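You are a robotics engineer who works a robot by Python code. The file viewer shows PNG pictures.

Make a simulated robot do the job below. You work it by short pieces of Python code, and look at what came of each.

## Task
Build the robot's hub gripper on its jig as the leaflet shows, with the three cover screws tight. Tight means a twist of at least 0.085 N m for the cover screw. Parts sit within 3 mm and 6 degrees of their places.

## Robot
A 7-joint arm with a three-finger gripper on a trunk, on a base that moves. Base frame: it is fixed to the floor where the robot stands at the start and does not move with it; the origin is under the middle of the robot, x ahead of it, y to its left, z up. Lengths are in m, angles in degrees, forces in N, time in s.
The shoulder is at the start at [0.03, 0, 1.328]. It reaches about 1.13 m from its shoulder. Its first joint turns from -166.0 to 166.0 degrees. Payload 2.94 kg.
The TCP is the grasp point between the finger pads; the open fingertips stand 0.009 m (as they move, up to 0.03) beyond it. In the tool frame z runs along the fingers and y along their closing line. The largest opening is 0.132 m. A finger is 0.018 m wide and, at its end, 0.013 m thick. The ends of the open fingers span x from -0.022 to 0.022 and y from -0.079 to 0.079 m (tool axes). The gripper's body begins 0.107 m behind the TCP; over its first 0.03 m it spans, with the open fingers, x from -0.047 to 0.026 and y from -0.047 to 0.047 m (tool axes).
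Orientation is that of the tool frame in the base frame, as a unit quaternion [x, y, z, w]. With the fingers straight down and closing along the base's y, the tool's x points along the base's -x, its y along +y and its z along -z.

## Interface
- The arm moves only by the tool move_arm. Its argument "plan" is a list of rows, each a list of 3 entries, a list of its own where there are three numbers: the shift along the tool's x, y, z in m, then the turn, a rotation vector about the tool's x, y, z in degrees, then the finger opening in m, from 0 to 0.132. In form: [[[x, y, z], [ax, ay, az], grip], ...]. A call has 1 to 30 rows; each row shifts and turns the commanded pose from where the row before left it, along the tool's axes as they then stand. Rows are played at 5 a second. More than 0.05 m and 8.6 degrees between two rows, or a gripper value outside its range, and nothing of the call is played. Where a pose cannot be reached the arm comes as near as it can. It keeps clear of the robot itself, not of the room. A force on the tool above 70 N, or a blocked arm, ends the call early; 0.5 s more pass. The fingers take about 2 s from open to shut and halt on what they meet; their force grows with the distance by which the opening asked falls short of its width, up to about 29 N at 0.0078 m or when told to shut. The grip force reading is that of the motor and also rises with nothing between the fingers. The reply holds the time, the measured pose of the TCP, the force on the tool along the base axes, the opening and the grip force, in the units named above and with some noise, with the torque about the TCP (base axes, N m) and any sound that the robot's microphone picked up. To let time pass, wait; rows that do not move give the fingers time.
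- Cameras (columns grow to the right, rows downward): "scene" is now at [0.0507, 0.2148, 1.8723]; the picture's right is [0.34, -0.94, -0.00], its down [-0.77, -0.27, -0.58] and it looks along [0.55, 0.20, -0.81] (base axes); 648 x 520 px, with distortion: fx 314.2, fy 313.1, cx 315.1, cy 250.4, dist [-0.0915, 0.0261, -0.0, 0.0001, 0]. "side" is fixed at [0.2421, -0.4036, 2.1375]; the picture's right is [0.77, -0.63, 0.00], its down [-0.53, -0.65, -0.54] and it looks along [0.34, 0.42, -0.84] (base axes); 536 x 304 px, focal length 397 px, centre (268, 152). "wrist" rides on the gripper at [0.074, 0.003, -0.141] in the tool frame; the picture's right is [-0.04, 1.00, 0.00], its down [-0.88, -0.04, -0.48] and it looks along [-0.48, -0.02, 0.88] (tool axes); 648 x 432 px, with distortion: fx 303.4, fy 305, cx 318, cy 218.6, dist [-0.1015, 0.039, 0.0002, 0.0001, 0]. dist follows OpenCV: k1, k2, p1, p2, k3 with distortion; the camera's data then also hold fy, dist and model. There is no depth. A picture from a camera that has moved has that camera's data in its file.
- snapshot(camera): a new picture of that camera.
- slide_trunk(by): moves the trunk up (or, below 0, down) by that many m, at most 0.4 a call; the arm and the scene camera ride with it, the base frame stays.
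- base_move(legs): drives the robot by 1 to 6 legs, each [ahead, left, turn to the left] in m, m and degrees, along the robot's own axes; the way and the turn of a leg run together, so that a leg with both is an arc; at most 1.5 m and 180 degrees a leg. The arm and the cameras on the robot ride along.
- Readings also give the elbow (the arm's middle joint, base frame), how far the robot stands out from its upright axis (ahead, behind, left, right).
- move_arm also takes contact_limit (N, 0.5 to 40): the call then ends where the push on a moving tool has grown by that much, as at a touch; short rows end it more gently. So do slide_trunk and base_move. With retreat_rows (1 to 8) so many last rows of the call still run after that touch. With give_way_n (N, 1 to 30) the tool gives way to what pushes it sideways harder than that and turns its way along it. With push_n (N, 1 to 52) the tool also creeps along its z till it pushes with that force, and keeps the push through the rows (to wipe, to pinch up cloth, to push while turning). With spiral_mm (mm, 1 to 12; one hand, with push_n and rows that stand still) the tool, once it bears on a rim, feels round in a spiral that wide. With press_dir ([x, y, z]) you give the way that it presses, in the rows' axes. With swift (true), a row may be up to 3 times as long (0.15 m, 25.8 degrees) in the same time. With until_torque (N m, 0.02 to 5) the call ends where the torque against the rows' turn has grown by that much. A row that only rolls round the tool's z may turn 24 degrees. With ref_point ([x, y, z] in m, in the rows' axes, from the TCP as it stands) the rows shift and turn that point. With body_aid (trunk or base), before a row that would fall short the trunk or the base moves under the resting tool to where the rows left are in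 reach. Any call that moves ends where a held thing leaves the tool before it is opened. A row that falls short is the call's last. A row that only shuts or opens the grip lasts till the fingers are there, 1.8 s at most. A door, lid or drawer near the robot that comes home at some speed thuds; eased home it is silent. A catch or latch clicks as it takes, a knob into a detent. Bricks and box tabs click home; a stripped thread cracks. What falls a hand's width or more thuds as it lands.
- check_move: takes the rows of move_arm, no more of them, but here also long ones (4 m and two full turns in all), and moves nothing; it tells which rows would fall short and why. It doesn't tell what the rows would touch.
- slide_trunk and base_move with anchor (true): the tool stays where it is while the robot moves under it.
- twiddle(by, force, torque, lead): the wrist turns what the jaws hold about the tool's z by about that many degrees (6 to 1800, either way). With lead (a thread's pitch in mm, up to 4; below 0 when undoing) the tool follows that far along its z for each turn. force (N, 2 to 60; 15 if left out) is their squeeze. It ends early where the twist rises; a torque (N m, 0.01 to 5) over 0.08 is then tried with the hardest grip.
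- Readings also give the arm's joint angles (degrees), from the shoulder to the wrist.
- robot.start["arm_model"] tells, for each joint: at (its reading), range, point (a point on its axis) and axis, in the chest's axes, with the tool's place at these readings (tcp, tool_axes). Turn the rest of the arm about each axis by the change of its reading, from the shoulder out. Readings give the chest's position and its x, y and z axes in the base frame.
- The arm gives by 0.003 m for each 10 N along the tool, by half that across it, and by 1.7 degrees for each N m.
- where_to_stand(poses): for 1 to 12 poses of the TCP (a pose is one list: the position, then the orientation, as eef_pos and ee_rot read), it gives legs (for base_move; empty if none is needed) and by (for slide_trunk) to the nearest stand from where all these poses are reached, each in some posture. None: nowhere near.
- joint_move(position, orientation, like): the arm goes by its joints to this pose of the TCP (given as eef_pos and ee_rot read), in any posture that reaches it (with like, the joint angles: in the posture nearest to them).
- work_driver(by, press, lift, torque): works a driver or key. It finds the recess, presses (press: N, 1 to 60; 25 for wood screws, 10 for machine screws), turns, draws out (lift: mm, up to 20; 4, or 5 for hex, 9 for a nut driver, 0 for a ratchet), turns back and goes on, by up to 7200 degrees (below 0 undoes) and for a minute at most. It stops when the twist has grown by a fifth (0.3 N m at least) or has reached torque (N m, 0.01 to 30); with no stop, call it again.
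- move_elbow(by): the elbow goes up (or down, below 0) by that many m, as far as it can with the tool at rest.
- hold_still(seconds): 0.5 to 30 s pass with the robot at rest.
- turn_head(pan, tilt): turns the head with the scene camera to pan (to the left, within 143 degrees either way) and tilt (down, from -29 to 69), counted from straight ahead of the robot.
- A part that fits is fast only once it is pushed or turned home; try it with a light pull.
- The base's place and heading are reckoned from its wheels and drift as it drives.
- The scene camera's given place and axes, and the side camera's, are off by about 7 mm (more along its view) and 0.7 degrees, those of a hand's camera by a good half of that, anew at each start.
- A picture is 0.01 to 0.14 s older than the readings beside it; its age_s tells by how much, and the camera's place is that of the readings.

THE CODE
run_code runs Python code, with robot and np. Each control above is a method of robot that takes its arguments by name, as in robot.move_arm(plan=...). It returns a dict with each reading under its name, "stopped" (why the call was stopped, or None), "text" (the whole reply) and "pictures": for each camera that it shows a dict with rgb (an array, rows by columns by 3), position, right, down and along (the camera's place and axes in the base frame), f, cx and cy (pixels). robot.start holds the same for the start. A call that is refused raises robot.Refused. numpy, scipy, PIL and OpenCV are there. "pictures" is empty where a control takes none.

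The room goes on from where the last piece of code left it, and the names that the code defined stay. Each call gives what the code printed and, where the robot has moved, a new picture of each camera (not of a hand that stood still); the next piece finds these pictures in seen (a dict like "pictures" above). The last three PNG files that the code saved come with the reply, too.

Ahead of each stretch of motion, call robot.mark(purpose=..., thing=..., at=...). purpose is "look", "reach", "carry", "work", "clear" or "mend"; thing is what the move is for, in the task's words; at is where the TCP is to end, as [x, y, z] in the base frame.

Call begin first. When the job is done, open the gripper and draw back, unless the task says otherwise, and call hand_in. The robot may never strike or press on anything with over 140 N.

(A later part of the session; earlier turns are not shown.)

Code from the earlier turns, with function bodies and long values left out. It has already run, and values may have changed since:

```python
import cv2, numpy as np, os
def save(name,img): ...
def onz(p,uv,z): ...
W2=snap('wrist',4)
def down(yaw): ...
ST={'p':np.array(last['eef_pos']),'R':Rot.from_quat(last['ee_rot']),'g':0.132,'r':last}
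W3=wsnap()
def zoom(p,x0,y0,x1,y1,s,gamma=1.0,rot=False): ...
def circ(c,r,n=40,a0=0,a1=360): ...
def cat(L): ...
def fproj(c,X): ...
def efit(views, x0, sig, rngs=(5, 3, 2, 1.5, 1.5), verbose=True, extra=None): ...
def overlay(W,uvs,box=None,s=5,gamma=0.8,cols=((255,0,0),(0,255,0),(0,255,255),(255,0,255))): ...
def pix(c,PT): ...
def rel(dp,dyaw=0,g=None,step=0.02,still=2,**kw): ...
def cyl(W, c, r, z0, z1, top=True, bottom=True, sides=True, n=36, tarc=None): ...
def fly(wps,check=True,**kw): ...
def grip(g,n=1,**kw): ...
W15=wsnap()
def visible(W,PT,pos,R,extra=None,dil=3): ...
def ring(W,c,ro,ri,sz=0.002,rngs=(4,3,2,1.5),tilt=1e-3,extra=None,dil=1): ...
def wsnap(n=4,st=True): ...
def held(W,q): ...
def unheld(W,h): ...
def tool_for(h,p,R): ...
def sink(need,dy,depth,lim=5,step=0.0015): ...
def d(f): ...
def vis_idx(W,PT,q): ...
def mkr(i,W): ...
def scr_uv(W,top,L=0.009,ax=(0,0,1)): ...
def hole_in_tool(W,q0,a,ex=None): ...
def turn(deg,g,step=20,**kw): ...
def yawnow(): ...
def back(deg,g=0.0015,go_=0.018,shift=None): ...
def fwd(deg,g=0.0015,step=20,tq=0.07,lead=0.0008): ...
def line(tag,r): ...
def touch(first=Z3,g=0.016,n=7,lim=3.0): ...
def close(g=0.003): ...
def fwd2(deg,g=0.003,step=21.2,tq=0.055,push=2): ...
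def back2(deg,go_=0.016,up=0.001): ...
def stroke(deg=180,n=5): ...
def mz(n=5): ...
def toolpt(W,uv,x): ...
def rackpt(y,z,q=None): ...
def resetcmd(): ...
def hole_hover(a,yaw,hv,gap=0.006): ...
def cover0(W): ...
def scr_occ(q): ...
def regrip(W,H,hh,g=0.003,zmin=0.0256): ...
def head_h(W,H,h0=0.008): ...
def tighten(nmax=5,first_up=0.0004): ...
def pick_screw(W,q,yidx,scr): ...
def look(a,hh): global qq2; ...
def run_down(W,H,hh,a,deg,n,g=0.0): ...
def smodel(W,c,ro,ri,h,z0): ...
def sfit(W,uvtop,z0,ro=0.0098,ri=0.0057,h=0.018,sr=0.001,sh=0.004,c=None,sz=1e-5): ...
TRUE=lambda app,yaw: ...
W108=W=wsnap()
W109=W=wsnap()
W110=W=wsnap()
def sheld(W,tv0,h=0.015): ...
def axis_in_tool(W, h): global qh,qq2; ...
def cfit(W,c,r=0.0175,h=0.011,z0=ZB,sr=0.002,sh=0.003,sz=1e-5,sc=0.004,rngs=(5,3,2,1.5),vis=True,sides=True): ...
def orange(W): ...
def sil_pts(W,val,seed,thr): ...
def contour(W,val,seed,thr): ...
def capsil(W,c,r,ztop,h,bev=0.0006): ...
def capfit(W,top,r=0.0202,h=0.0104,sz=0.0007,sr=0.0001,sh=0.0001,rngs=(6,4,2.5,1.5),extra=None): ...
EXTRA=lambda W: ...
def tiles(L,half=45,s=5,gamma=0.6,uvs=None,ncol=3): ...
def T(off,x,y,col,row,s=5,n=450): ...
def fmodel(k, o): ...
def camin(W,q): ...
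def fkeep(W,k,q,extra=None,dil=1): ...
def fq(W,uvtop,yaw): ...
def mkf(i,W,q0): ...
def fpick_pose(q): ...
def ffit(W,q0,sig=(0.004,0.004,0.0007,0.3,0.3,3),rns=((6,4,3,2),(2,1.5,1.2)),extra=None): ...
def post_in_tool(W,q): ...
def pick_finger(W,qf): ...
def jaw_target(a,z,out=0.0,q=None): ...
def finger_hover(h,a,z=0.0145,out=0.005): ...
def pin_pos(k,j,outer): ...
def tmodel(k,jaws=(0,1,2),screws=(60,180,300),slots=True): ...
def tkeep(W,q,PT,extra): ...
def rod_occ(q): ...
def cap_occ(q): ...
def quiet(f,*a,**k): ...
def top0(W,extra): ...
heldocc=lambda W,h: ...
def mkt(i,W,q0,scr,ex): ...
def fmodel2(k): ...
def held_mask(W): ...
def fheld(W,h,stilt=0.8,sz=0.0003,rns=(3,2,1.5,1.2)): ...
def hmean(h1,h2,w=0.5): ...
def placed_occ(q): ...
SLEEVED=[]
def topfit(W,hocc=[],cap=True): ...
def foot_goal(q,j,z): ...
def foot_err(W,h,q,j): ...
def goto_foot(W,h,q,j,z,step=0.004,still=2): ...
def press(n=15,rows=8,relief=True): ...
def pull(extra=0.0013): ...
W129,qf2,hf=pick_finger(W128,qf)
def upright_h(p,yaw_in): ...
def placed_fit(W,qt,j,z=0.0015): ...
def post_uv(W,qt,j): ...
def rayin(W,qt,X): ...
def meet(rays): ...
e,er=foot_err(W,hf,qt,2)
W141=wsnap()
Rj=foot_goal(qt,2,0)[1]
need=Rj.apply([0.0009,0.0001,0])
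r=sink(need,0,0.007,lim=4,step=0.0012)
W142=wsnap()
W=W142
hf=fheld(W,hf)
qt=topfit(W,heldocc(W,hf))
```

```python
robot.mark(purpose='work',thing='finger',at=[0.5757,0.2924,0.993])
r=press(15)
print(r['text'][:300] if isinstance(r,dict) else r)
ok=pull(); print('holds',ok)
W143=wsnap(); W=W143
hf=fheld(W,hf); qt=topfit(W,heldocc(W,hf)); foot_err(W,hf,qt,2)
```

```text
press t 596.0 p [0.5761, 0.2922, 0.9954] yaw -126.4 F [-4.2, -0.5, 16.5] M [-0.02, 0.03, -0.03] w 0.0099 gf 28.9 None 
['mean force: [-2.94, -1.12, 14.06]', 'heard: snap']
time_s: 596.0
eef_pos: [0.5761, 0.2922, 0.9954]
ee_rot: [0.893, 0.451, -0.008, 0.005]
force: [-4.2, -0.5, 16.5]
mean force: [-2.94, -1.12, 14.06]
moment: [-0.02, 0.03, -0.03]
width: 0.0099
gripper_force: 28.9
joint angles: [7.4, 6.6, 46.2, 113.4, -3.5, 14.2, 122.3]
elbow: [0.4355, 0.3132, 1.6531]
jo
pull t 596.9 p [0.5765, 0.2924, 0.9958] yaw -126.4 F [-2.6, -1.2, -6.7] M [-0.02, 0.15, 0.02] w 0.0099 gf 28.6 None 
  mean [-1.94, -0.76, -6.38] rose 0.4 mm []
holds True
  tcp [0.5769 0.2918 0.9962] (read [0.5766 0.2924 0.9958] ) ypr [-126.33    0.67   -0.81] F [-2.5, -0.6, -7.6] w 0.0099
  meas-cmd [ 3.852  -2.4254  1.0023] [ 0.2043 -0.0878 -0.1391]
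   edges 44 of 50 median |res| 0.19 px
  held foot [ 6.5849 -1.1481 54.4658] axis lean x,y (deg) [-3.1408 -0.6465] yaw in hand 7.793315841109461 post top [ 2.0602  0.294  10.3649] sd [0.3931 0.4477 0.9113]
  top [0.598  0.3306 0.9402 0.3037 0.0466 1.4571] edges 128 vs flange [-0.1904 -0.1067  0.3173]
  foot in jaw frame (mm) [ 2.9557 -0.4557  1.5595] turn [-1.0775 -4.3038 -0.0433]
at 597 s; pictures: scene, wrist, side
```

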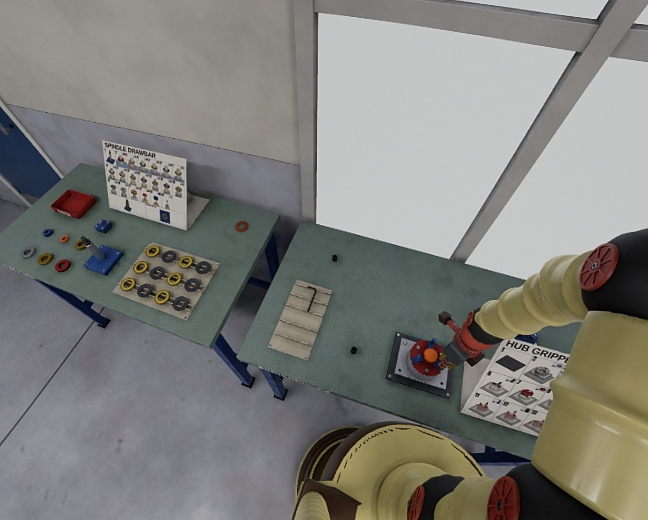

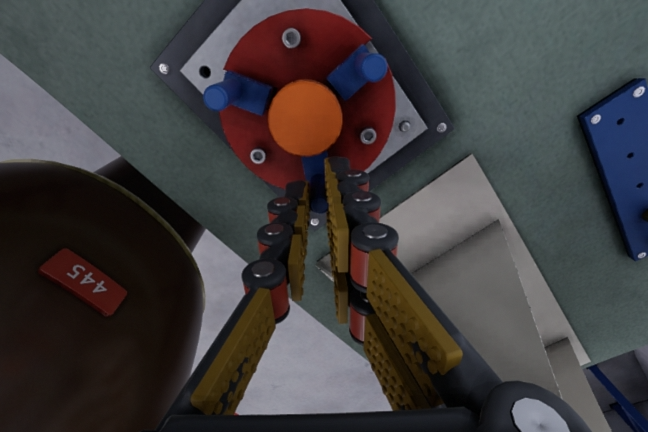

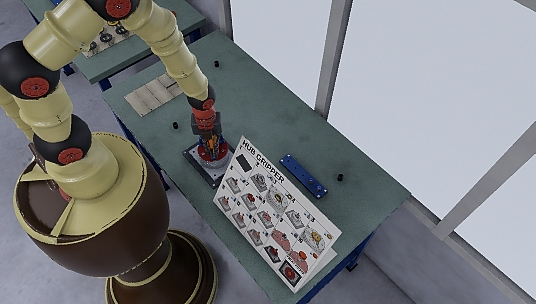

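```python
PLACED=[0,1,2]
print(SLEEVED)
names=sorted([k for k in globals() if k[0]=='W' and k[1:].isdigit()],key=lambda s:int(s[1:]))
SL={'A':np.array([0.57,0.555,0.876]),'B':np.array([0.885,0.7155,0.876]),'C':np.array([0.8985,-0.037,0.876])}
best={}
for k,X in SL.items():
    L=[]
    for n in names:
        w=globals()[n]
        if not isinstance(w,dict) or 'position' not in w: continue
        d=X-np.array(w['position']); 
        if d@np.array(w['along'])<0.05: continue
        uv=np.ravel(fproj(w,X[None]))
        if 15<uv[0]<633 and 15<uv[1]<417: L.append((round(float(np.linalg.norm(d)),3),n,uv.round()))
    L.sort(key=lambda t:t[0]); best[k]=L
    print(k,[(a,b,tuple(c)) for a,b,c in L[:14]])
from PIL import Image
def crop(w,uv,half=24,s=7,gamma=0.5):
    u,v=int(uv[0]),int(uv[1]); im=np.pad(w['rgb'],((half,half),(half,half),(0,0)))
    c=im[v:v+2*half,u:u+2*half]
    c=(255*(c/255.)**gamma).astype(np.uint8)
    return np.array(Image.fromarray(c).resize((2*half*s,2*half*s),Image.BICUBIC))
rows=[np.hstack([crop(globals()[n],uv,24,5) for _,n,uv in best[k][:5]]) for k in 'ABC']
save('a.png',np.vstack(rows))
```

```text
[]
A [(0.196, 'W129', (np.float64(464.0), np.float64(66.0))), (0.207, 'W122', (np.float64(306.0), np.float64(17.0))), (0.223, 'W128', (np.float64(450.0), np.float64(62.0))), (0.252, 'W136', (np.float64(257.0), np.float64(293.0))), (0.271, 'W135', (np.float64(258.0), np.float64(277.0))), (0.286, 'W90', (np.float64(573.0), np.float64(16.0))), (0.292, 'W88', (np.float64(575.0), np.float64(67.0))), (0.3, 'W77', (np.float64(569.0), np.float64(95.0))), (0.306, 'W61', (np.float64(230.0), np.float64(389.0))), (0.306, 'W62', (np.float64(227.0), np.float64(385.0))), (0.308, 'W76', (np.float64(562.0), np.float64(93.0))), (0.31, 'W74', (np.float64(559.0), np.float64(95.0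))), (0.311, 'W12', (np.float64(23.0), np.float64(259.0))), (0.312, 'W73', (np.float64(552.0), np.float64(93.0)))]
B [(0.188, 'W14', (np.float64(111.0), np.float64(79.0))), (0.193, 'W16', (np.float64(150.0), np.float64(179.0))), (0.194, 'W15', (np.float64(154.0), np.float64(181.0))), (0.224, 'W13', (np.float64(142.0), np.float64(72.0))), (0.327, 'W50', (np.float64(401.0), np.float64(242.0))), (0.378, 'W123', (np.float64(224.0), np.float64(402.0))), (0.392, 'W122', (np.float64(228.0), np.float64(381.0))), (0.396, 'W6', (np.float64(615.0), np.float64(221.0))), (0.41, 'W62', (np.float64(614.0), np.float64(389.0))), (0.413, 'W61', (np.float64(617.0), np.float64(390.0))), (0.428, 'W60', (np.float64(579.0), np.float64(337.0))), (0.543, 'W77', (np.float64(602.0), np.float64(358.0))), (0.547, 'W76', (np.float64(597.0), np.float64(352.0))), (0.548, 'W74', (np.float64(595.0), np.float64(351.0)))]
C [(0.159, 'W109', (np.float64(353.0), np.float64(96.0))), (0.159, 'W110', (np.float64(354.0), np.float64(98.0))), (0.18, 'W108', (np.float64(349.0), np.float64(86.0))), (0.212, 'W29', (np.float64(41.0), np.float64(102.0))), (0.212, 'W30', (np.float64(44.0), np.float64(108.0))), (0.24, 'W28', (np.float64(114.0), np.float64(97.0))), (0.245, 'W22', (np.float64(546.0), np.float64(83.0))), (0.245, 'W23', (np.float64(548.0), np.float64(82.0))), (0.248, 'W102', (np.float64(144.0), np.float64(275.0))), (0.261, 'W37', (np.float64(303.0), np.float64(339.0))), (0.261, 'W101', (np.float64(156.0), np.float64(264.0))), (0.263, 'W94', (np.float64(90.0), np.float64(261.0))), (0.265, 'W38', (np.float64(305.0), np.float64(339.0))), (0.273, 'W93', (np.float64(98.0), np.float64(252.0)))]
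at 597 s; pictures: a.png
```

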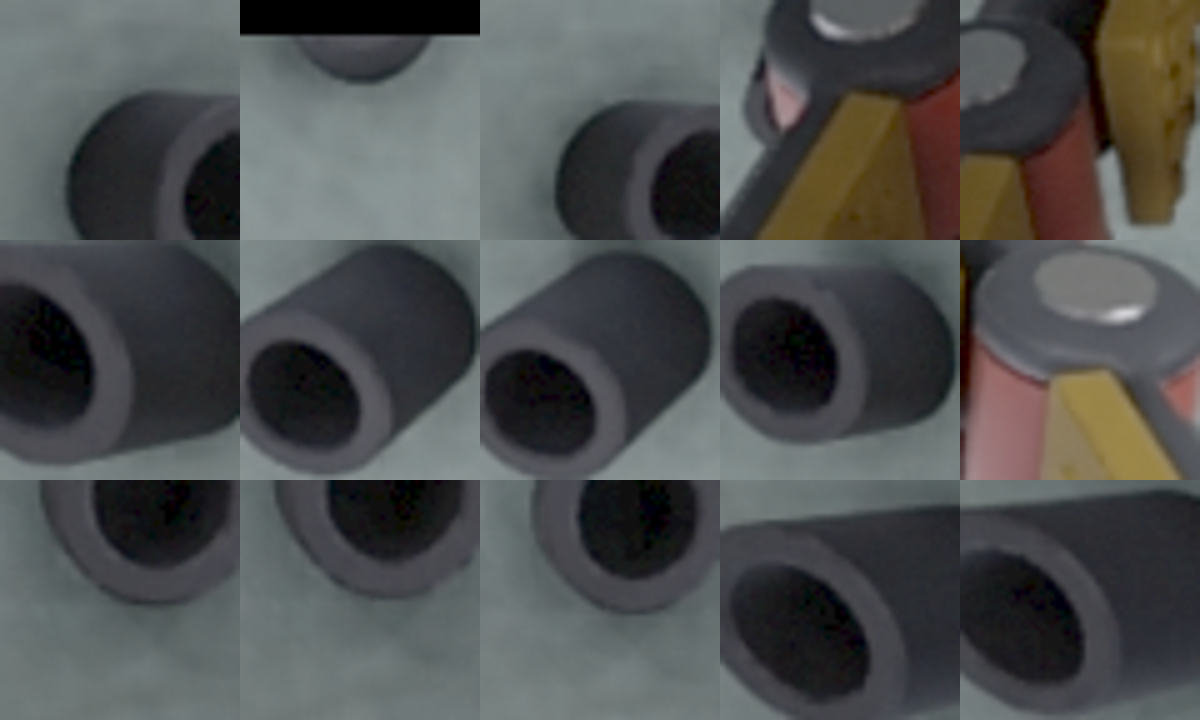

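```python
def crop2(w,uv,half=30,s=6,gamma=0.35,gain=1.0):
    u,v=int(uv[0]),int(uv[1]); im=np.pad(w['rgb'],((half,half),(half,half),(0,0)))
    c=im[v:v+2*half,u:u+2*half].astype(float)*gain
    c=(255*np.clip(c/255.,0,1)**gamma).astype(np.uint8)
    return np.array(Image.fromarray(c).resize((2*half*s,2*half*s),Image.BICUBIC))
save('a.png',np.hstack([crop2(W109,(361,74),30,6,0.6,4),crop2(W110,(361,75),30,6,0.6,4),crop2(W108,(353,67),30,6,0.6,4)]))
for w,(u,v) in ((W109,(361,74)),(W108,(353,68))):
    print(w['rgb'][v-3:v+4,u-3:u+4].reshape(-1,3).mean(0), w['position'])
import dis
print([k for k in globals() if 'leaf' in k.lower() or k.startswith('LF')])
import os; print([f for f in os.listdir('.') if f.endswith('.png')])
```

```text
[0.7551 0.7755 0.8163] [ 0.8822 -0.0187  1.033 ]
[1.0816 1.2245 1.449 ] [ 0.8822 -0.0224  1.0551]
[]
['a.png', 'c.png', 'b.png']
at 597 s; pictures: a.png
```

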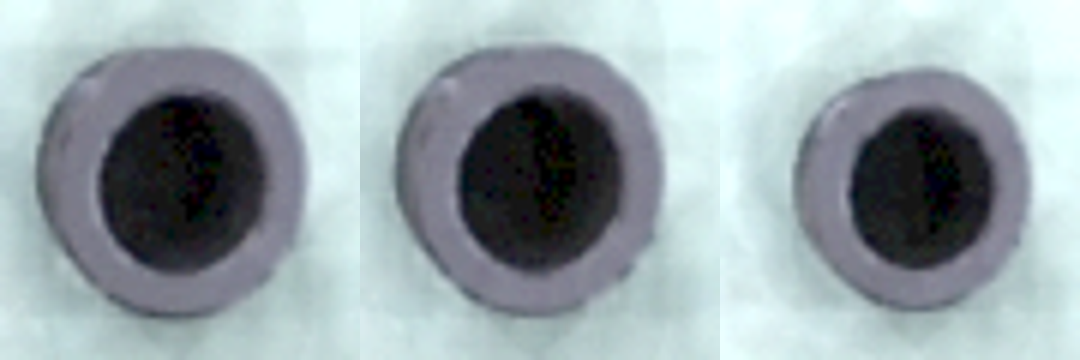

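```python
L=[]
X=np.array([0.53,0.03,0.98])
for k,w in list(globals().items()):
    if isinstance(w,dict) and 'rgb' in w and 'position' in w:
        d=X-np.array(w['position'])
        if d@np.array(w['along'])<0.05: continue
        uv=np.ravel(fproj(w,X[None]))
        H,Wd=w['rgb'].shape[:2]
        if 0<uv[0]<Wd and 0<uv[1]<H: L.append((round(float(np.linalg.norm(d)),2),k,uv.round(),np.round(w['position'],2)))
L.sort(key=lambda t:t[0])
for l in L[:40]: print(l)
```

```text
Traceback (most recent call last):
  File "code206", line 7, in <module>
    uv=np.ravel(fproj(w,X[None]))
                ~~~~~^^^^^^^^^^^
  File "code19", line 13, in fproj
    def fproj(c,X): return projc(c,(np.atleast_2d(X)-c['position'])@Rof(c))
                           ~~~~~^^^^^^^^^^^^^^^^^^^^^^^^^^^^^^^^^^^^^^^^^^^
  File "code19", line 11, in projc
    x=Y[:,0]/Y[:,2]; y=Y[:,1]/Y[:,2]; k=W['dist']; r2=x*x+y*y; f=1+k[0]*r2+k[1]*r2*r2
                                        ~^^^^^^^^
KeyError: 'dist'
at 597 s; pictures: none, as the robot has not moved
```

```python
L=[]
for k,w in list(globals().items()):
    if isinstance(w,dict) and 'rgb' in w and 'position' in w and 'dist' in w:
        d=X-np.array(w['position'])
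        if d@np.array(w['along'])<0.05: continue
        uv=np.ravel(fproj(w,X[None]))
        H,Wd=w['rgb'].shape[:2]
        if 0<uv[0]<Wd and 0<uv[1]<H and w['position'][0]<0.5: L.append((round(float(np.linalg.norm(d)),2),k,uv.round(),np.round(w['position'],2)))
L.sort(key=lambda t:t[0])
for l in L[:40]: print(l)
```

```text
(0.23, 'W3', array([220., 282.]), array([0.39, 0.11, 1.15]))
(0.3, 'W2', array([373., 191.]), array([ 0.41, -0.02,  1.25]))
(0.33, 'W1', array([453., 188.]), array([ 0.41, -0.1 ,  1.26]))
(0.39, 'W0', array([573., 184.]), array([ 0.41, -0.23,  1.25]))
(1.02, 'C5', array([490., 398.]), array([0.23, 0.43, 1.87]))
(1.06, 'C1', array([466., 329.]), array([0.05, 0.34, 1.87]))
(1.09, 'C2', array([493., 337.]), array([0.05, 0.42, 1.87]))
at 597 s; pictures: none, as the robot has not moved
```

```python
save('a.png',zoom(W3,0,0,648,432,2,0.9))
save('b.png',zoom(W2,0,0,648,432,2,0.9))
```

```text
at 597 s; pictures: a.png, b.png
```

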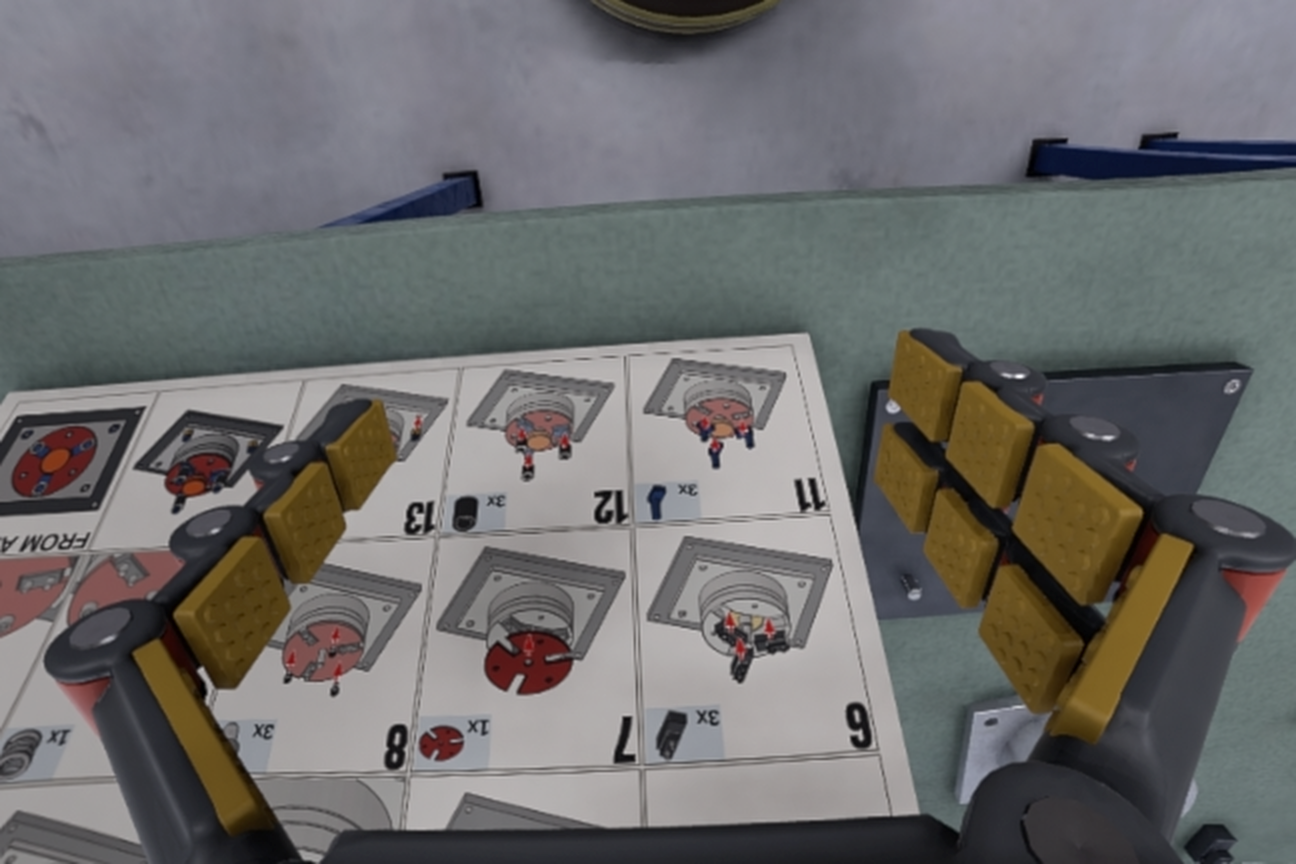

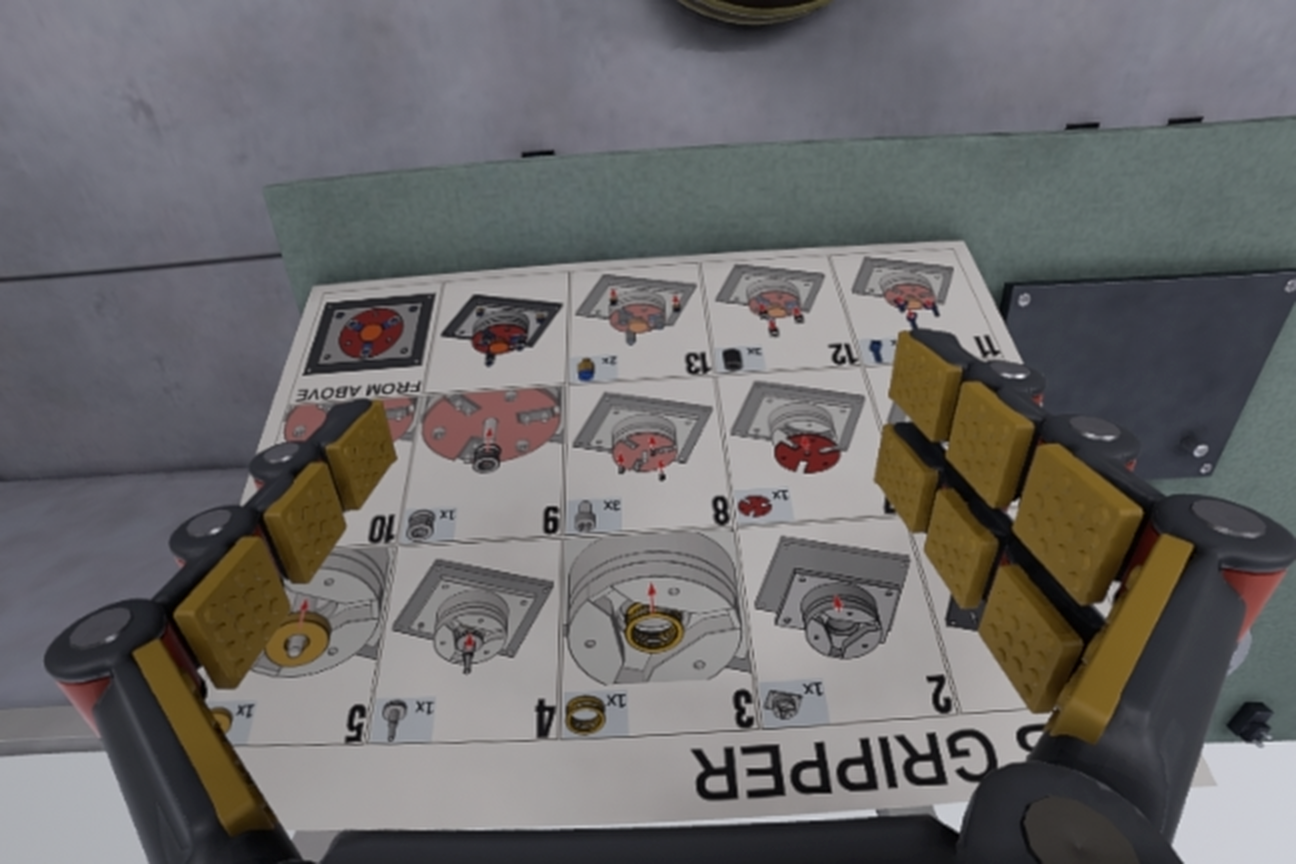

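```python
def zr(w,x0,y0,x1,y1,s):
    c=w['rgb'][y0:y1,x0:x1][::-1,::-1]
    return np.array(Image.fromarray(np.ascontiguousarray(c)).resize(((x1-x0)*s,(y1-y0)*s),Image.LANCZOS))
save('a.png',zr(W3,215,175,325,275,9))
save('b.png',zr(W3,0,185,150,275,8))
save('c.png',zr(W2,145,128,360,200,6))
```

```text
at 597 s; pictures: a.png, b.png, c.png
```

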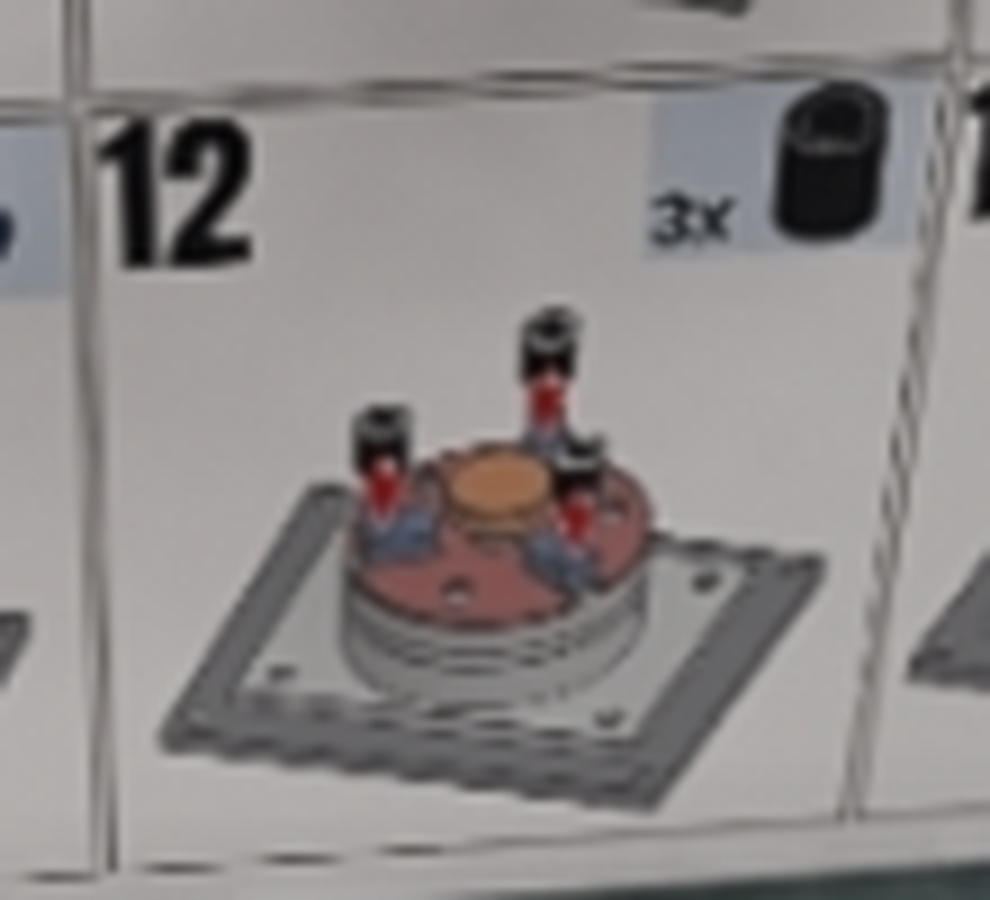

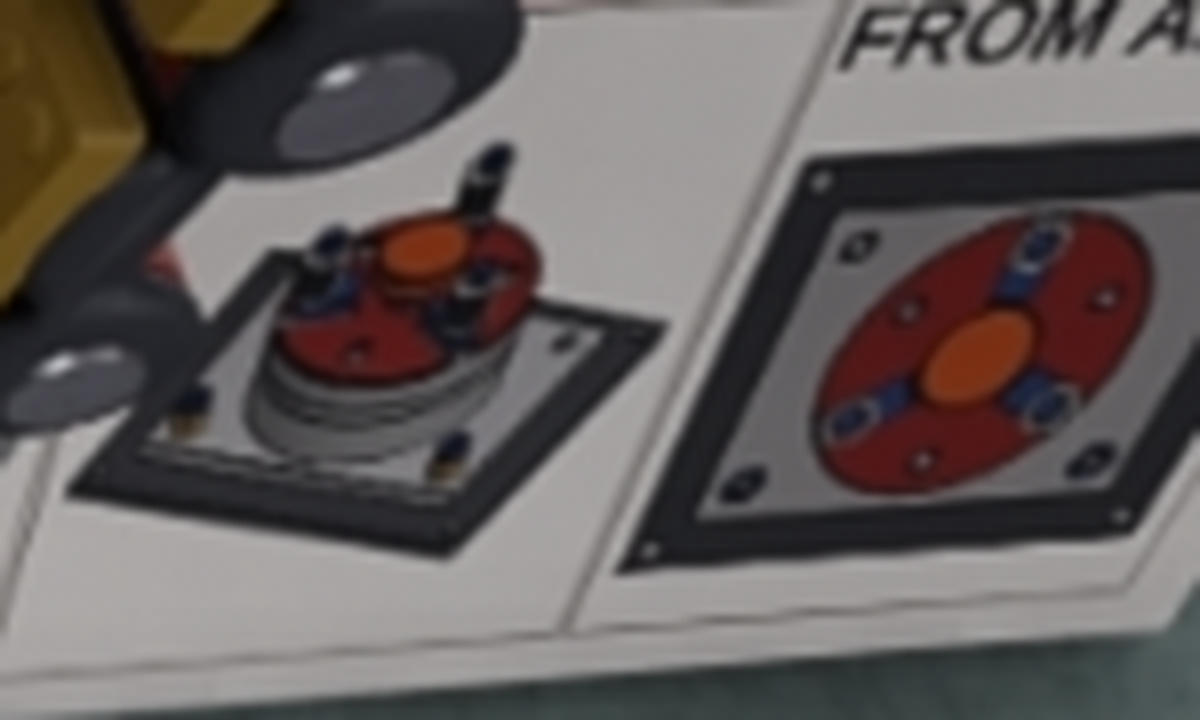

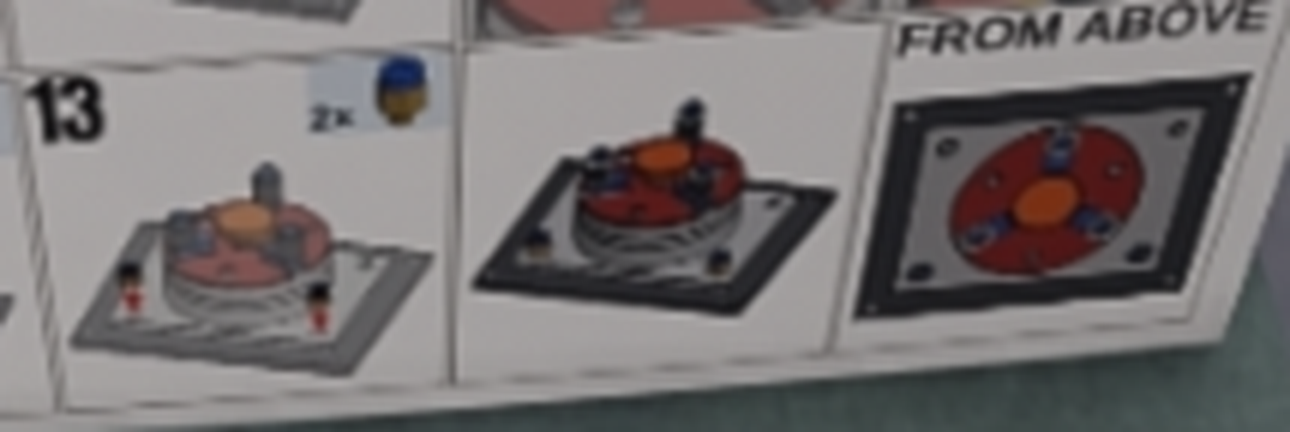

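```python
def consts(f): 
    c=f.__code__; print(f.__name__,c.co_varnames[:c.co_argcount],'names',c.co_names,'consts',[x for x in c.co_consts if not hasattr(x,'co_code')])
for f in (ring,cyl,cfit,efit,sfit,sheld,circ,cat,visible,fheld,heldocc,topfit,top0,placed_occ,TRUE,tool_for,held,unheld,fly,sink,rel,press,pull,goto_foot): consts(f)
```

```text
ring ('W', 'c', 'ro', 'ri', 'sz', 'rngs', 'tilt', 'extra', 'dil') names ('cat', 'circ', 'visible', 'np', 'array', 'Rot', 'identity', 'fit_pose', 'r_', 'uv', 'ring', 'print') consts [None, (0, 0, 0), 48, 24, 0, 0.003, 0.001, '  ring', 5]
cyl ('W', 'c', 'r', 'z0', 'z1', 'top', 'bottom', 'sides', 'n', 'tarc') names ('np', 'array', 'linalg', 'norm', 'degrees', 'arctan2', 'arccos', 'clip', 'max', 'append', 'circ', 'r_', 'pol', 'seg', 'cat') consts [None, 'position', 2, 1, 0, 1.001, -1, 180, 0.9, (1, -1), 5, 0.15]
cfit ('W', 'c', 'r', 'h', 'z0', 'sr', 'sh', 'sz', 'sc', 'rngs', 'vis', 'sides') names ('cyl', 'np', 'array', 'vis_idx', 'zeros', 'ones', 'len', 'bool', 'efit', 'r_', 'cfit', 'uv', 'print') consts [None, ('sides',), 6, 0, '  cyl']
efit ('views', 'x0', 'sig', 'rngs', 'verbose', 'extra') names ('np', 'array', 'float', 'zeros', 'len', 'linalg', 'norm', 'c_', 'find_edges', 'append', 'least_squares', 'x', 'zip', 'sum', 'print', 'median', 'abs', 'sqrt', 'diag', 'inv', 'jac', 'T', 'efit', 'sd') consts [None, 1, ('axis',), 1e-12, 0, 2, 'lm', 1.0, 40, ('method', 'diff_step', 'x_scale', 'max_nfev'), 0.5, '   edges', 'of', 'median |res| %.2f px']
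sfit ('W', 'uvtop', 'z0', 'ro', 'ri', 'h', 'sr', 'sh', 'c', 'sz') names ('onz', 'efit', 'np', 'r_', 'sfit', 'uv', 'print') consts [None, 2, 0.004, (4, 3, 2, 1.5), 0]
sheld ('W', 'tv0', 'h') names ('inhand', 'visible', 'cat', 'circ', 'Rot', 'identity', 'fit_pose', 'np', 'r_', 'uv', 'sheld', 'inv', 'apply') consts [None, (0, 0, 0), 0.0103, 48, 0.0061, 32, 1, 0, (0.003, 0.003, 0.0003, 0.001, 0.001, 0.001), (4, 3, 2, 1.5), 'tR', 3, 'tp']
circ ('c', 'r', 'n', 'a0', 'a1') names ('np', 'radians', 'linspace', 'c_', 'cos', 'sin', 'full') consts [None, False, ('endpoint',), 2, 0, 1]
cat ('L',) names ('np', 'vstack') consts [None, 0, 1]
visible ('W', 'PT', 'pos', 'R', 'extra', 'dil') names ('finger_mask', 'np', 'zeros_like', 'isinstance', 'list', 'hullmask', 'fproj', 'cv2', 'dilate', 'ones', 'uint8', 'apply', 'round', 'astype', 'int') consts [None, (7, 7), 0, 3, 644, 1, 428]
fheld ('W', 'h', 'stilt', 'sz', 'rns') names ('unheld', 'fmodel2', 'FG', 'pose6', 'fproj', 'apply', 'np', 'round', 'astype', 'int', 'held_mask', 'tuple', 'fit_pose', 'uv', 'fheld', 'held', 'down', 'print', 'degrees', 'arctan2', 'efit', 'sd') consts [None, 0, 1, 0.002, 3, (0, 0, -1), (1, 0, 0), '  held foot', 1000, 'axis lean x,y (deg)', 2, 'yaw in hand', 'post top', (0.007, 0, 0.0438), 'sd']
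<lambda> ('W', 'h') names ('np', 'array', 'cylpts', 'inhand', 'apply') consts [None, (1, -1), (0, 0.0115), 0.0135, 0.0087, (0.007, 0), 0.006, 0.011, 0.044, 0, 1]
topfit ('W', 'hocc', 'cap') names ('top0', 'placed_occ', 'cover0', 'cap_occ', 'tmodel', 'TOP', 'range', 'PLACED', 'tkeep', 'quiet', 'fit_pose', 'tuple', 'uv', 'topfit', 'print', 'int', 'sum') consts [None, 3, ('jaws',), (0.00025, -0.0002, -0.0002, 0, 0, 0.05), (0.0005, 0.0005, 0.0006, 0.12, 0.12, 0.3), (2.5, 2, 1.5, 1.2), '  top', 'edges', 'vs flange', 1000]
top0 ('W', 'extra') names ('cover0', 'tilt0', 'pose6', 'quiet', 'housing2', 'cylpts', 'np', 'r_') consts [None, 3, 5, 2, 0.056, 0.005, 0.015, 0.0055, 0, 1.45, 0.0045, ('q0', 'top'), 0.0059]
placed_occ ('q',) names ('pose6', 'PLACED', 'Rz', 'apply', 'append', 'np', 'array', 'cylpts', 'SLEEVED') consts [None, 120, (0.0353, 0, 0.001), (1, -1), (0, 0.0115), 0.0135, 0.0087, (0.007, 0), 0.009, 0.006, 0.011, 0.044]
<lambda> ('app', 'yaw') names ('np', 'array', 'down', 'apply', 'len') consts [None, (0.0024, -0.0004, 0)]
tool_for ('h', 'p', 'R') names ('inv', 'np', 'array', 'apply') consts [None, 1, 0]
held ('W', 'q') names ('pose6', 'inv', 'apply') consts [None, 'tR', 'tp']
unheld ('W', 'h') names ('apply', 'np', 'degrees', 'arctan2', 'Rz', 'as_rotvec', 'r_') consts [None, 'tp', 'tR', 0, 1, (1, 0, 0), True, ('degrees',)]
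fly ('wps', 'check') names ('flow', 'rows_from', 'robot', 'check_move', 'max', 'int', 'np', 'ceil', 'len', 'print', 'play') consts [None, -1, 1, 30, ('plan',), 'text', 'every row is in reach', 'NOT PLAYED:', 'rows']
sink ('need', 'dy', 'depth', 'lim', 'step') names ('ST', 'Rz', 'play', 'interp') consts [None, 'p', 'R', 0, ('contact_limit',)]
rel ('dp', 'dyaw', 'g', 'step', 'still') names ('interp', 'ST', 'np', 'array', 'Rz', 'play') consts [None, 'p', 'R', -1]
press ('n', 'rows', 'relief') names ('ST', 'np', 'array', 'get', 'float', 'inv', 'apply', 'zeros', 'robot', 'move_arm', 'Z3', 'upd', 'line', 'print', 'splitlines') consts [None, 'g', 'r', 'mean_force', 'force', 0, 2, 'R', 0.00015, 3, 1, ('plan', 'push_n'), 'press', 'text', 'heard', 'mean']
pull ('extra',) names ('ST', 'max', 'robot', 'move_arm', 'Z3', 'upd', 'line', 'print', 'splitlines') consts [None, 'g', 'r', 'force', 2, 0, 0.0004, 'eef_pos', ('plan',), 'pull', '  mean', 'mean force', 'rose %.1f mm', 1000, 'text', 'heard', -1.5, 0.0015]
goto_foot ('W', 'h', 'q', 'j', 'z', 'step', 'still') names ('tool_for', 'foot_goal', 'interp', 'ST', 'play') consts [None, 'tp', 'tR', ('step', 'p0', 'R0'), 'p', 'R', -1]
at 597 s; pictures: none, as the robot has not moved
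```

```python
import dis,io,contextlib
b=io.StringIO()
with contextlib.redirect_stdout(b): dis.dis(efit)
print(' '.join(l.split('(')[-1].rstrip(')') if '(' in l else l.split()[-1] for l in b.getvalue().splitlines() if l.strip() and ('LOAD' in l or 'STORE' in l or 'UNPACK' in l))[:2500])
b=io.StringIO()
with contextlib.redirect_stdout(b): dis.dis(cfit)
print(' '.join(l.split('(')[-1].rstrip(')') if '(' in l else l.split()[-1] for l in b.getvalue().splitlines() if l.strip() and ('LOAD' in l or 'STORE' in l or 'UNPACK' in l))[:2500])
```

```text
np array + NULL|self x0 float x0 np array + NULL|self sig float sig np zeros + NULL|self len + NULL x0 z rngs rg x0 z sig x M views v v 1 x 2 u, u2 u2, u t, t np linalg norm + NULL|self t 1 'axis', None None None 1e-12 t np c_ t None None 1 t None None 0 n find_edges + NULL v 0 u, n rg len + NULL v 2 v 2 None 2 e, w M append + NULL|self e, n w M extra rg sig views x0 <code object res at 0x5583c2ef06f0, file "code19", line 34> res least_squares + NULL res, z 'lm' None 1.0 40 len + NULL z 'method', 'diff_step', 'x_scale', 'max_nfev' s s x z x0 z sig x verbose zip + NULL views M 2 v 3 e, n w v 1 x 0 e n sum + NULL|self 1 w 0.5 d print + NULL '   edges' len + NULL d 'of' len + NULL w 'median |res| %.2f px' np median + NULL|self np abs + NULL|self d np sqrt + NULL|self np diag + NULL|self np linalg inv + NULL|self s jac T s jac sig efit sd x x0 z sig x zip + NULL views M v e n w 2 v 3 e, n w, v 1 x 0 e n sum + NULL|self 1 w 0.5 R n e v w np concatenate + NULL|self R R max + NULL 1 rg 1.5 c np sign + NULL|self R np sqrt + NULL|self c, c np log1p + NULL|self R, c 2 R np r_ R, z extra extra x w n e v
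cyl + NULL W np array + NULL|self c r, z0 z0, h sides 'sides', PT0 vis vis_idx + NULL W PT0 np zeros + NULL|self 6 np ones + NULL|self len + NULL PT0 0 bool ok W ok sides <code object fn at 0x7fa36fbc9bc0, file "code162", line 5> fn efit + NULL W fn np r_ c, r h, z0 sc, sc sr, sh sz rngs x, fn x 0 cfit uv print + NULL '  cyl' x x cyl + NULL W x None 2 x 2 x 4 x 4 x 3 sides 'sides', PT pix + NULL W tuple + NULL ok <code object <genexpr> at 0x7fa36f3bc930, file "code162", line 6> PT .0 a, a ok
at 597 s; pictures: none, as the robot has not moved
```

```python
def slv_pts(W,c,ro,ri,z0,h):
    return cat([cyl(W,np.array(c[:2]),ro,z0,z0+h,n=40),circ((c[0],c[1],z0+h),ri,28)])
def slvfit(W,c,ro=0.0083,ri=0.0057,h=0.024,z0=0.8637,sig=(0.004,0.004,0.001,0.001,0.003,1e-5),rngs=(6,4,3,2,1.5)):
    PT0=slv_pts(W,c,ro,ri,z0,h); ok=vis_idx(W,PT0,np.zeros(6))
    def fn(x): return pix(W,tuple(a[ok] for a in slv_pts(W,x[:2],x[2],x[3],x[5],x[4])))
    x=efit([(W,fn)],np.r_[c[:2],ro,ri,h,z0],sig,rngs)
    slvfit.uv=fn(x)[0]
    print('  sleeve',np.round(x*1000,2))
    return x
ZB=0.8637
tl=[]
for k,n,uvtop in [('A','W129',(490,80)),('A','W128',(473,77)),('B','W16',(139,190)),('B','W15',(143,192)),('B','W13',(128,72)),('C','W29',(26,112)),('C','W109',(361,74)),('C','W108',(353,67))]:
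    w=globals()[n]
    c=onz(w,uvtop,ZB+0.024)
    print(k,n,np.round(c,4))
    x=slvfit(w,np.ravel(c))
    u,v=np.ravel(fproj(w,np.r_[x[:2],ZB+0.012][None])).astype(int)
    box=(max(u-36,0),max(v-36,0)); 
    tl.append(overlay(w,[slvfit.uv],box=(box[0],box[1],box[0]+72,box[1]+72),s=4,gamma=0.6))
save('a.png',np.vstack([np.hstack(tl[:4]),np.hstack(tl[4:])]))
```

```text
A W129 [0.563  0.5457 0.8877]
   edges 90 of 98 median |res| 0.45 px
  sleeve [562.46 548.51   7.56   7.43  29.57 863.7 ]
A W128 [0.5614 0.5445 0.8877]
   edges 92 of 98 median |res| 0.47 px
  sleeve [562.26 548.22   7.74   7.53  30.78 863.7 ]
B W16 [0.8836 0.7163 0.8877]
   edges 83 of 98 median |res| 0.43 px
  sleeve [885.47 714.44   7.68   7.57  27.28 863.7 ]
B W15 [0.8836 0.7165 0.8877]
   edges 87 of 98 median |res| 0.57 px
  sleeve [885.05 715.32   7.83   7.64  27.66 863.7 ]
B W13 [0.886  0.7169 0.8877]
   edges 84 of 98 median |res| 0.41 px
  sleeve [885.92 713.83   7.7    7.63  29.6  863.7 ]
C W29 [ 0.9013 -0.0353  0.8877]
   edges 76 of 98 median |res| 0.42 px
  sleeve [898.9  -30.37   7.71   7.59  27.01 863.7 ]
C W109 [ 0.9004 -0.0263  0.8877]
   edges 97 of 98 median |res| 0.15 px
  sleeve [900.17 -26.53   9.42   6.05  24.83 863.7 ]
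C W108 [ 0.8993 -0.0271  0.8877]
   edges 87 of 98 median |res| 0.40 px
  sleeve [899.79 -27.51   8.93   5.5   13.6  863.7 ]
at 597 s; pictures: a.png
```

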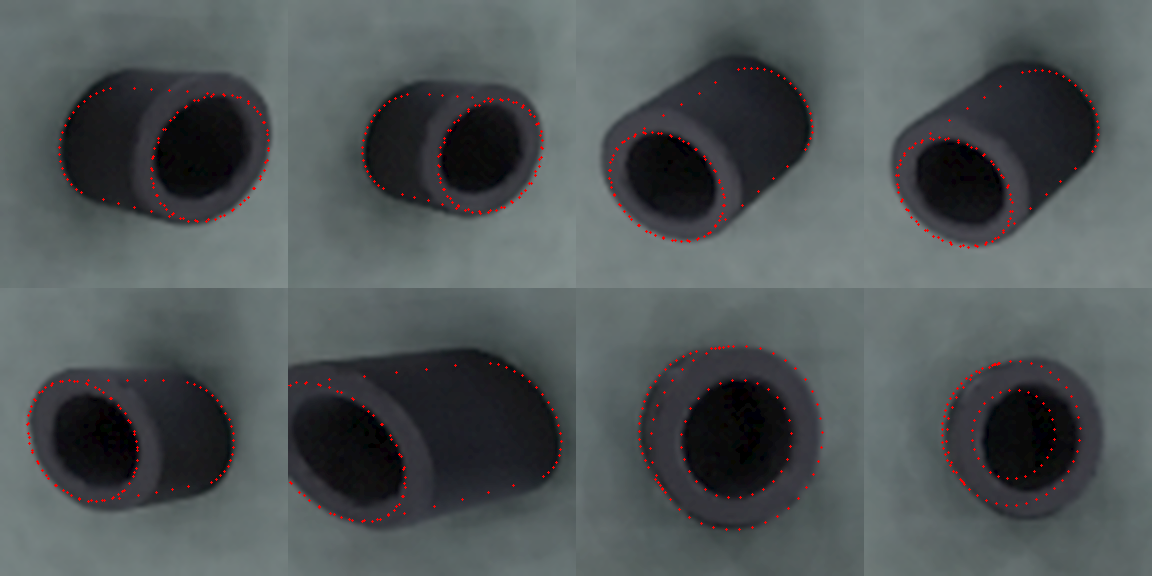

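```python
tl=[]
for k,n,uvtop in [('A','W129',(490,78)),('A','W128',(473,75)),('B','W16',(138,190)),('B','W15',(142,192)),('B','W13',(128,72)),('C','W29',(20,113)),('C','W109',(361,74)),('C','W108',(355,67))]:
    w=globals()[n]
    # dark bore centroid as a start
    u,v=uvtop; g=w['rgb'].astype(float).mean(2); sub=g[max(v-16,0):v+17,max(u-16,0):u+17]
    m=cv2.GaussianBlur(sub,(0,0),1.0)<17
    nl,lab,st,cen=cv2.connectedComponentsWithStats(m.astype(np.uint8)); i=1+np.argmax(st[1:,4])
    uv=cen[i]+[max(u-16,0),max(v-16,0)]
    c=np.ravel(onz(w,uv,ZB+0.024))
    print(k,n,np.round(c,4),uv.round(1),st[i,4])
    x=slvfit(w,c,ro=0.0093,ri=0.006,sig=(0.002,0.002,0.0003,0.0003,0.002,1e-5),rngs=(3,2.5,2,1.5))
    u,v=np.ravel(fproj(w,np.r_[x[:2],ZB+0.012][None])).astype(int)
    box=(max(u-36,0),max(v-36,0)); 
    tl.append(overlay(w,[slvfit.uv],box=(box[0],box[1],box[0]+72,box[1]+72),s=4,gamma=0.6))
save('a.png',np.vstack([np.hstack(tl[:4]),np.hstack(tl[4:])]))
```

```text
A W129 [0.5633 0.5469 0.8877] [488.   79.5] 537
   edges 98 of 98 median |res| 0.10 px
  sleeve [562.96 546.52   9.38   6.1   23.03 863.7 ]
A W128 [0.5628 0.5467 0.8877] [469.7  74.9] 407
   edges 97 of 98 median |res| 0.14 px
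  sleeve [562.42 546.34   9.42   6.19  23.3  863.7 ]
B W16 [0.8861 0.7156 0.8877] [138.1 185.5] 402
   edges 98 of 98 median |res| 0.14 px
  sleeve [885.77 716.39   9.54   6.15  22.86 863.7 ]
B W15 [0.8853 0.7166 0.8877] [141.4 189.2] 383
   edges 98 of 98 median |res| 0.15 px
  sleeve [885.11 717.17   9.55   6.18  23.16 863.7 ]
B W13 [0.8862 0.7152 0.8877] [130.4  70.8] 437
   edges 98 of 98 median |res| 0.09 px
  sleeve [886.22 715.86   9.53   6.16  22.85 863.7 ]
C W29 [ 0.8989 -0.0336  0.8877] [ 27.9 107.3] 402
   edges 97 of 98 median |res| 0.12 px
  sleeve [899.18 -32.46   9.56   6.13  22.77 863.7 ]
C W109 [ 0.9005 -0.0263  0.8877] [361.1  73.8] 753
   edges 98 of 98 median |res| 0.15 px
  sleeve [900.18 -26.54   9.43   6.06  24.76 863.7 ]
C W108 [ 0.9009 -0.0276  0.8877] [356.2  68.1] 573
   edges 98 of 98 median |res| 0.14 px
  sleeve [900.65 -27.83   9.46   6.06  24.97 863.7 ]
at 597 s; pictures: a.png
```

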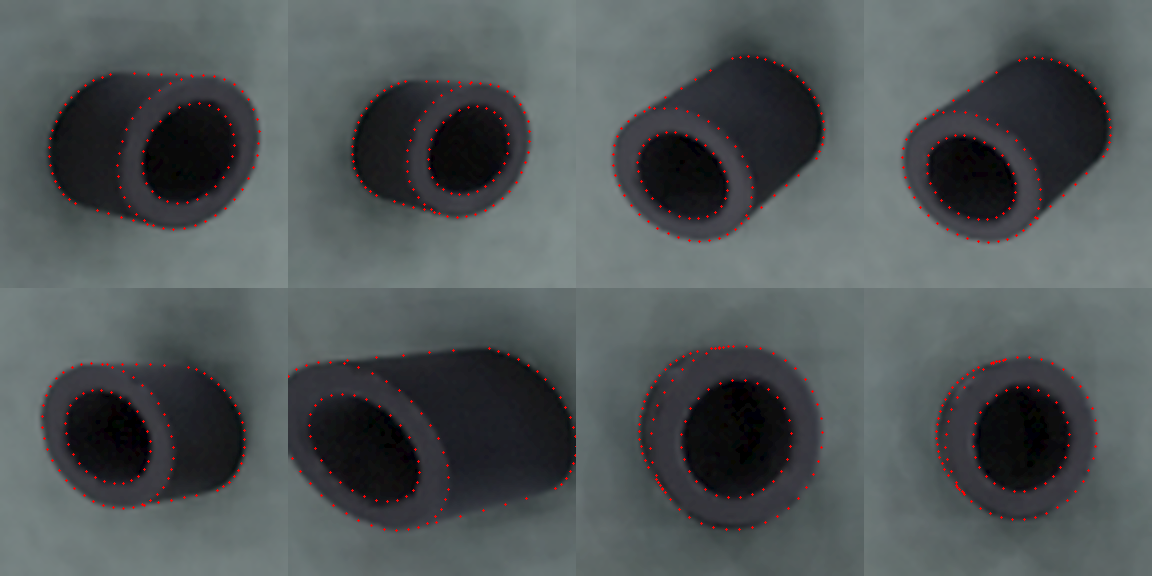

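```python
def yw(W): 
    x=W['tR'].apply([1,0,0]); return (np.degrees(np.arctan2(x[1],x[0]))+360)%360-180
SRO,SRI,SH=0.0095,0.0061,0.023
SA=np.ravel(TRUE([0.5627,0.5464,0],yw(W129)))[:2]
SB=np.ravel(TRUE([0.8857,0.7165,0],yw(W15)))[:2]
SC=np.ravel(TRUE([0.9003,-0.027,0],yw(W109)))[:2]
print(yw(W129),yw(W15),yw(W109),yw(W143),SA,SB,SC)
p=np.array(ST['p'])
robot.mark(purpose='clear',thing='finger',at=list(p+[0,0,0.036]))
r=grip(0.024)
robot.mark(purpose='reach',thing='sleeve',at=[SA[0],SA[1],0.9002])
r=fly([(p+[0,0,0.040],ST['R'],0.026),(np.array([0.566,0.47,1.03]),down(-131),0.036),(np.r_[SA,0.965],down(-133),0.036),(np.r_[SA,0.928],down(-133),0.036)],rad=0.02)
W144=wsnap(); W=W144
x=slvfit(W,np.ravel(SA+W['tR'].apply([0.0024,-0.0004,0])[:2]),ro=SRO,ri=SRI,h=SH,sig=(0.003,0.003,0.0002,0.0002,0.001,0.001),rngs=(5,3,2,1.5))
u,v=np.ravel(fproj(W,np.r_[x[:2],ZB+0.012][None])).astype(int)
save('a.png',overlay(W,[slvfit.uv],box=(u-50,v-50,u+50,v+50),s=7,gamma=0.6))
```

```text
176.9232020246651 170.0714750447575 -88.42822363709558 -126.33719213887565 [0.5603 0.5461] [0.8833 0.7165] [ 0.9008 -0.0294]
t 598.6 p [0.5758, 0.2939, 0.9962] ypr [-126.35    0.66   -0.98] F [-0.1, 0.5, 0.0] M [0.01, 0.01, -0.01] w 0.024 gf 0.1 J [7.3, 6.3, 46.1, 113.5, -3.8, 14.4, 122.8] stop: None
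   > mean force: [-0.63, -0.07, -0.58]
   > joints allow a turn about the tool's z of: [50.0, -300.0]
14 rows
t 601.5 p [0.5577, 0.5451, 0.9315] ypr [-132.61   -0.1     0.05] F [1.0, -0.1, 0.4] M [0.03, 0.02, 0.01] w 0.036 gf 0.1 J [-30.0, 16.2, 49.2, 104.6, -0.2, 9.6, 162.9] stop: None
   > mean force: [-0.18, 0.4, -0.41]
   > joints allow a turn about the tool's z of: [10.0, -330.0]
  tcp [0.5573 0.5431 0.931 ] (read [0.5579 0.5451 0.9314] ) ypr [-132.66   -0.2     0.12] F [0.5, 0.6, 1.3] w 0.036
  meas-cmd [ 0.5408 -3.3297  4.1653] [ 0.1589 -0.2967  0.1841]
   edges 97 of 98 median |res| 0.12 px
  sleeve [562.05 547.38   9.51   6.25  22.41 863.77]
at 602 s; pictures: scene, wrist, side, a.png
```

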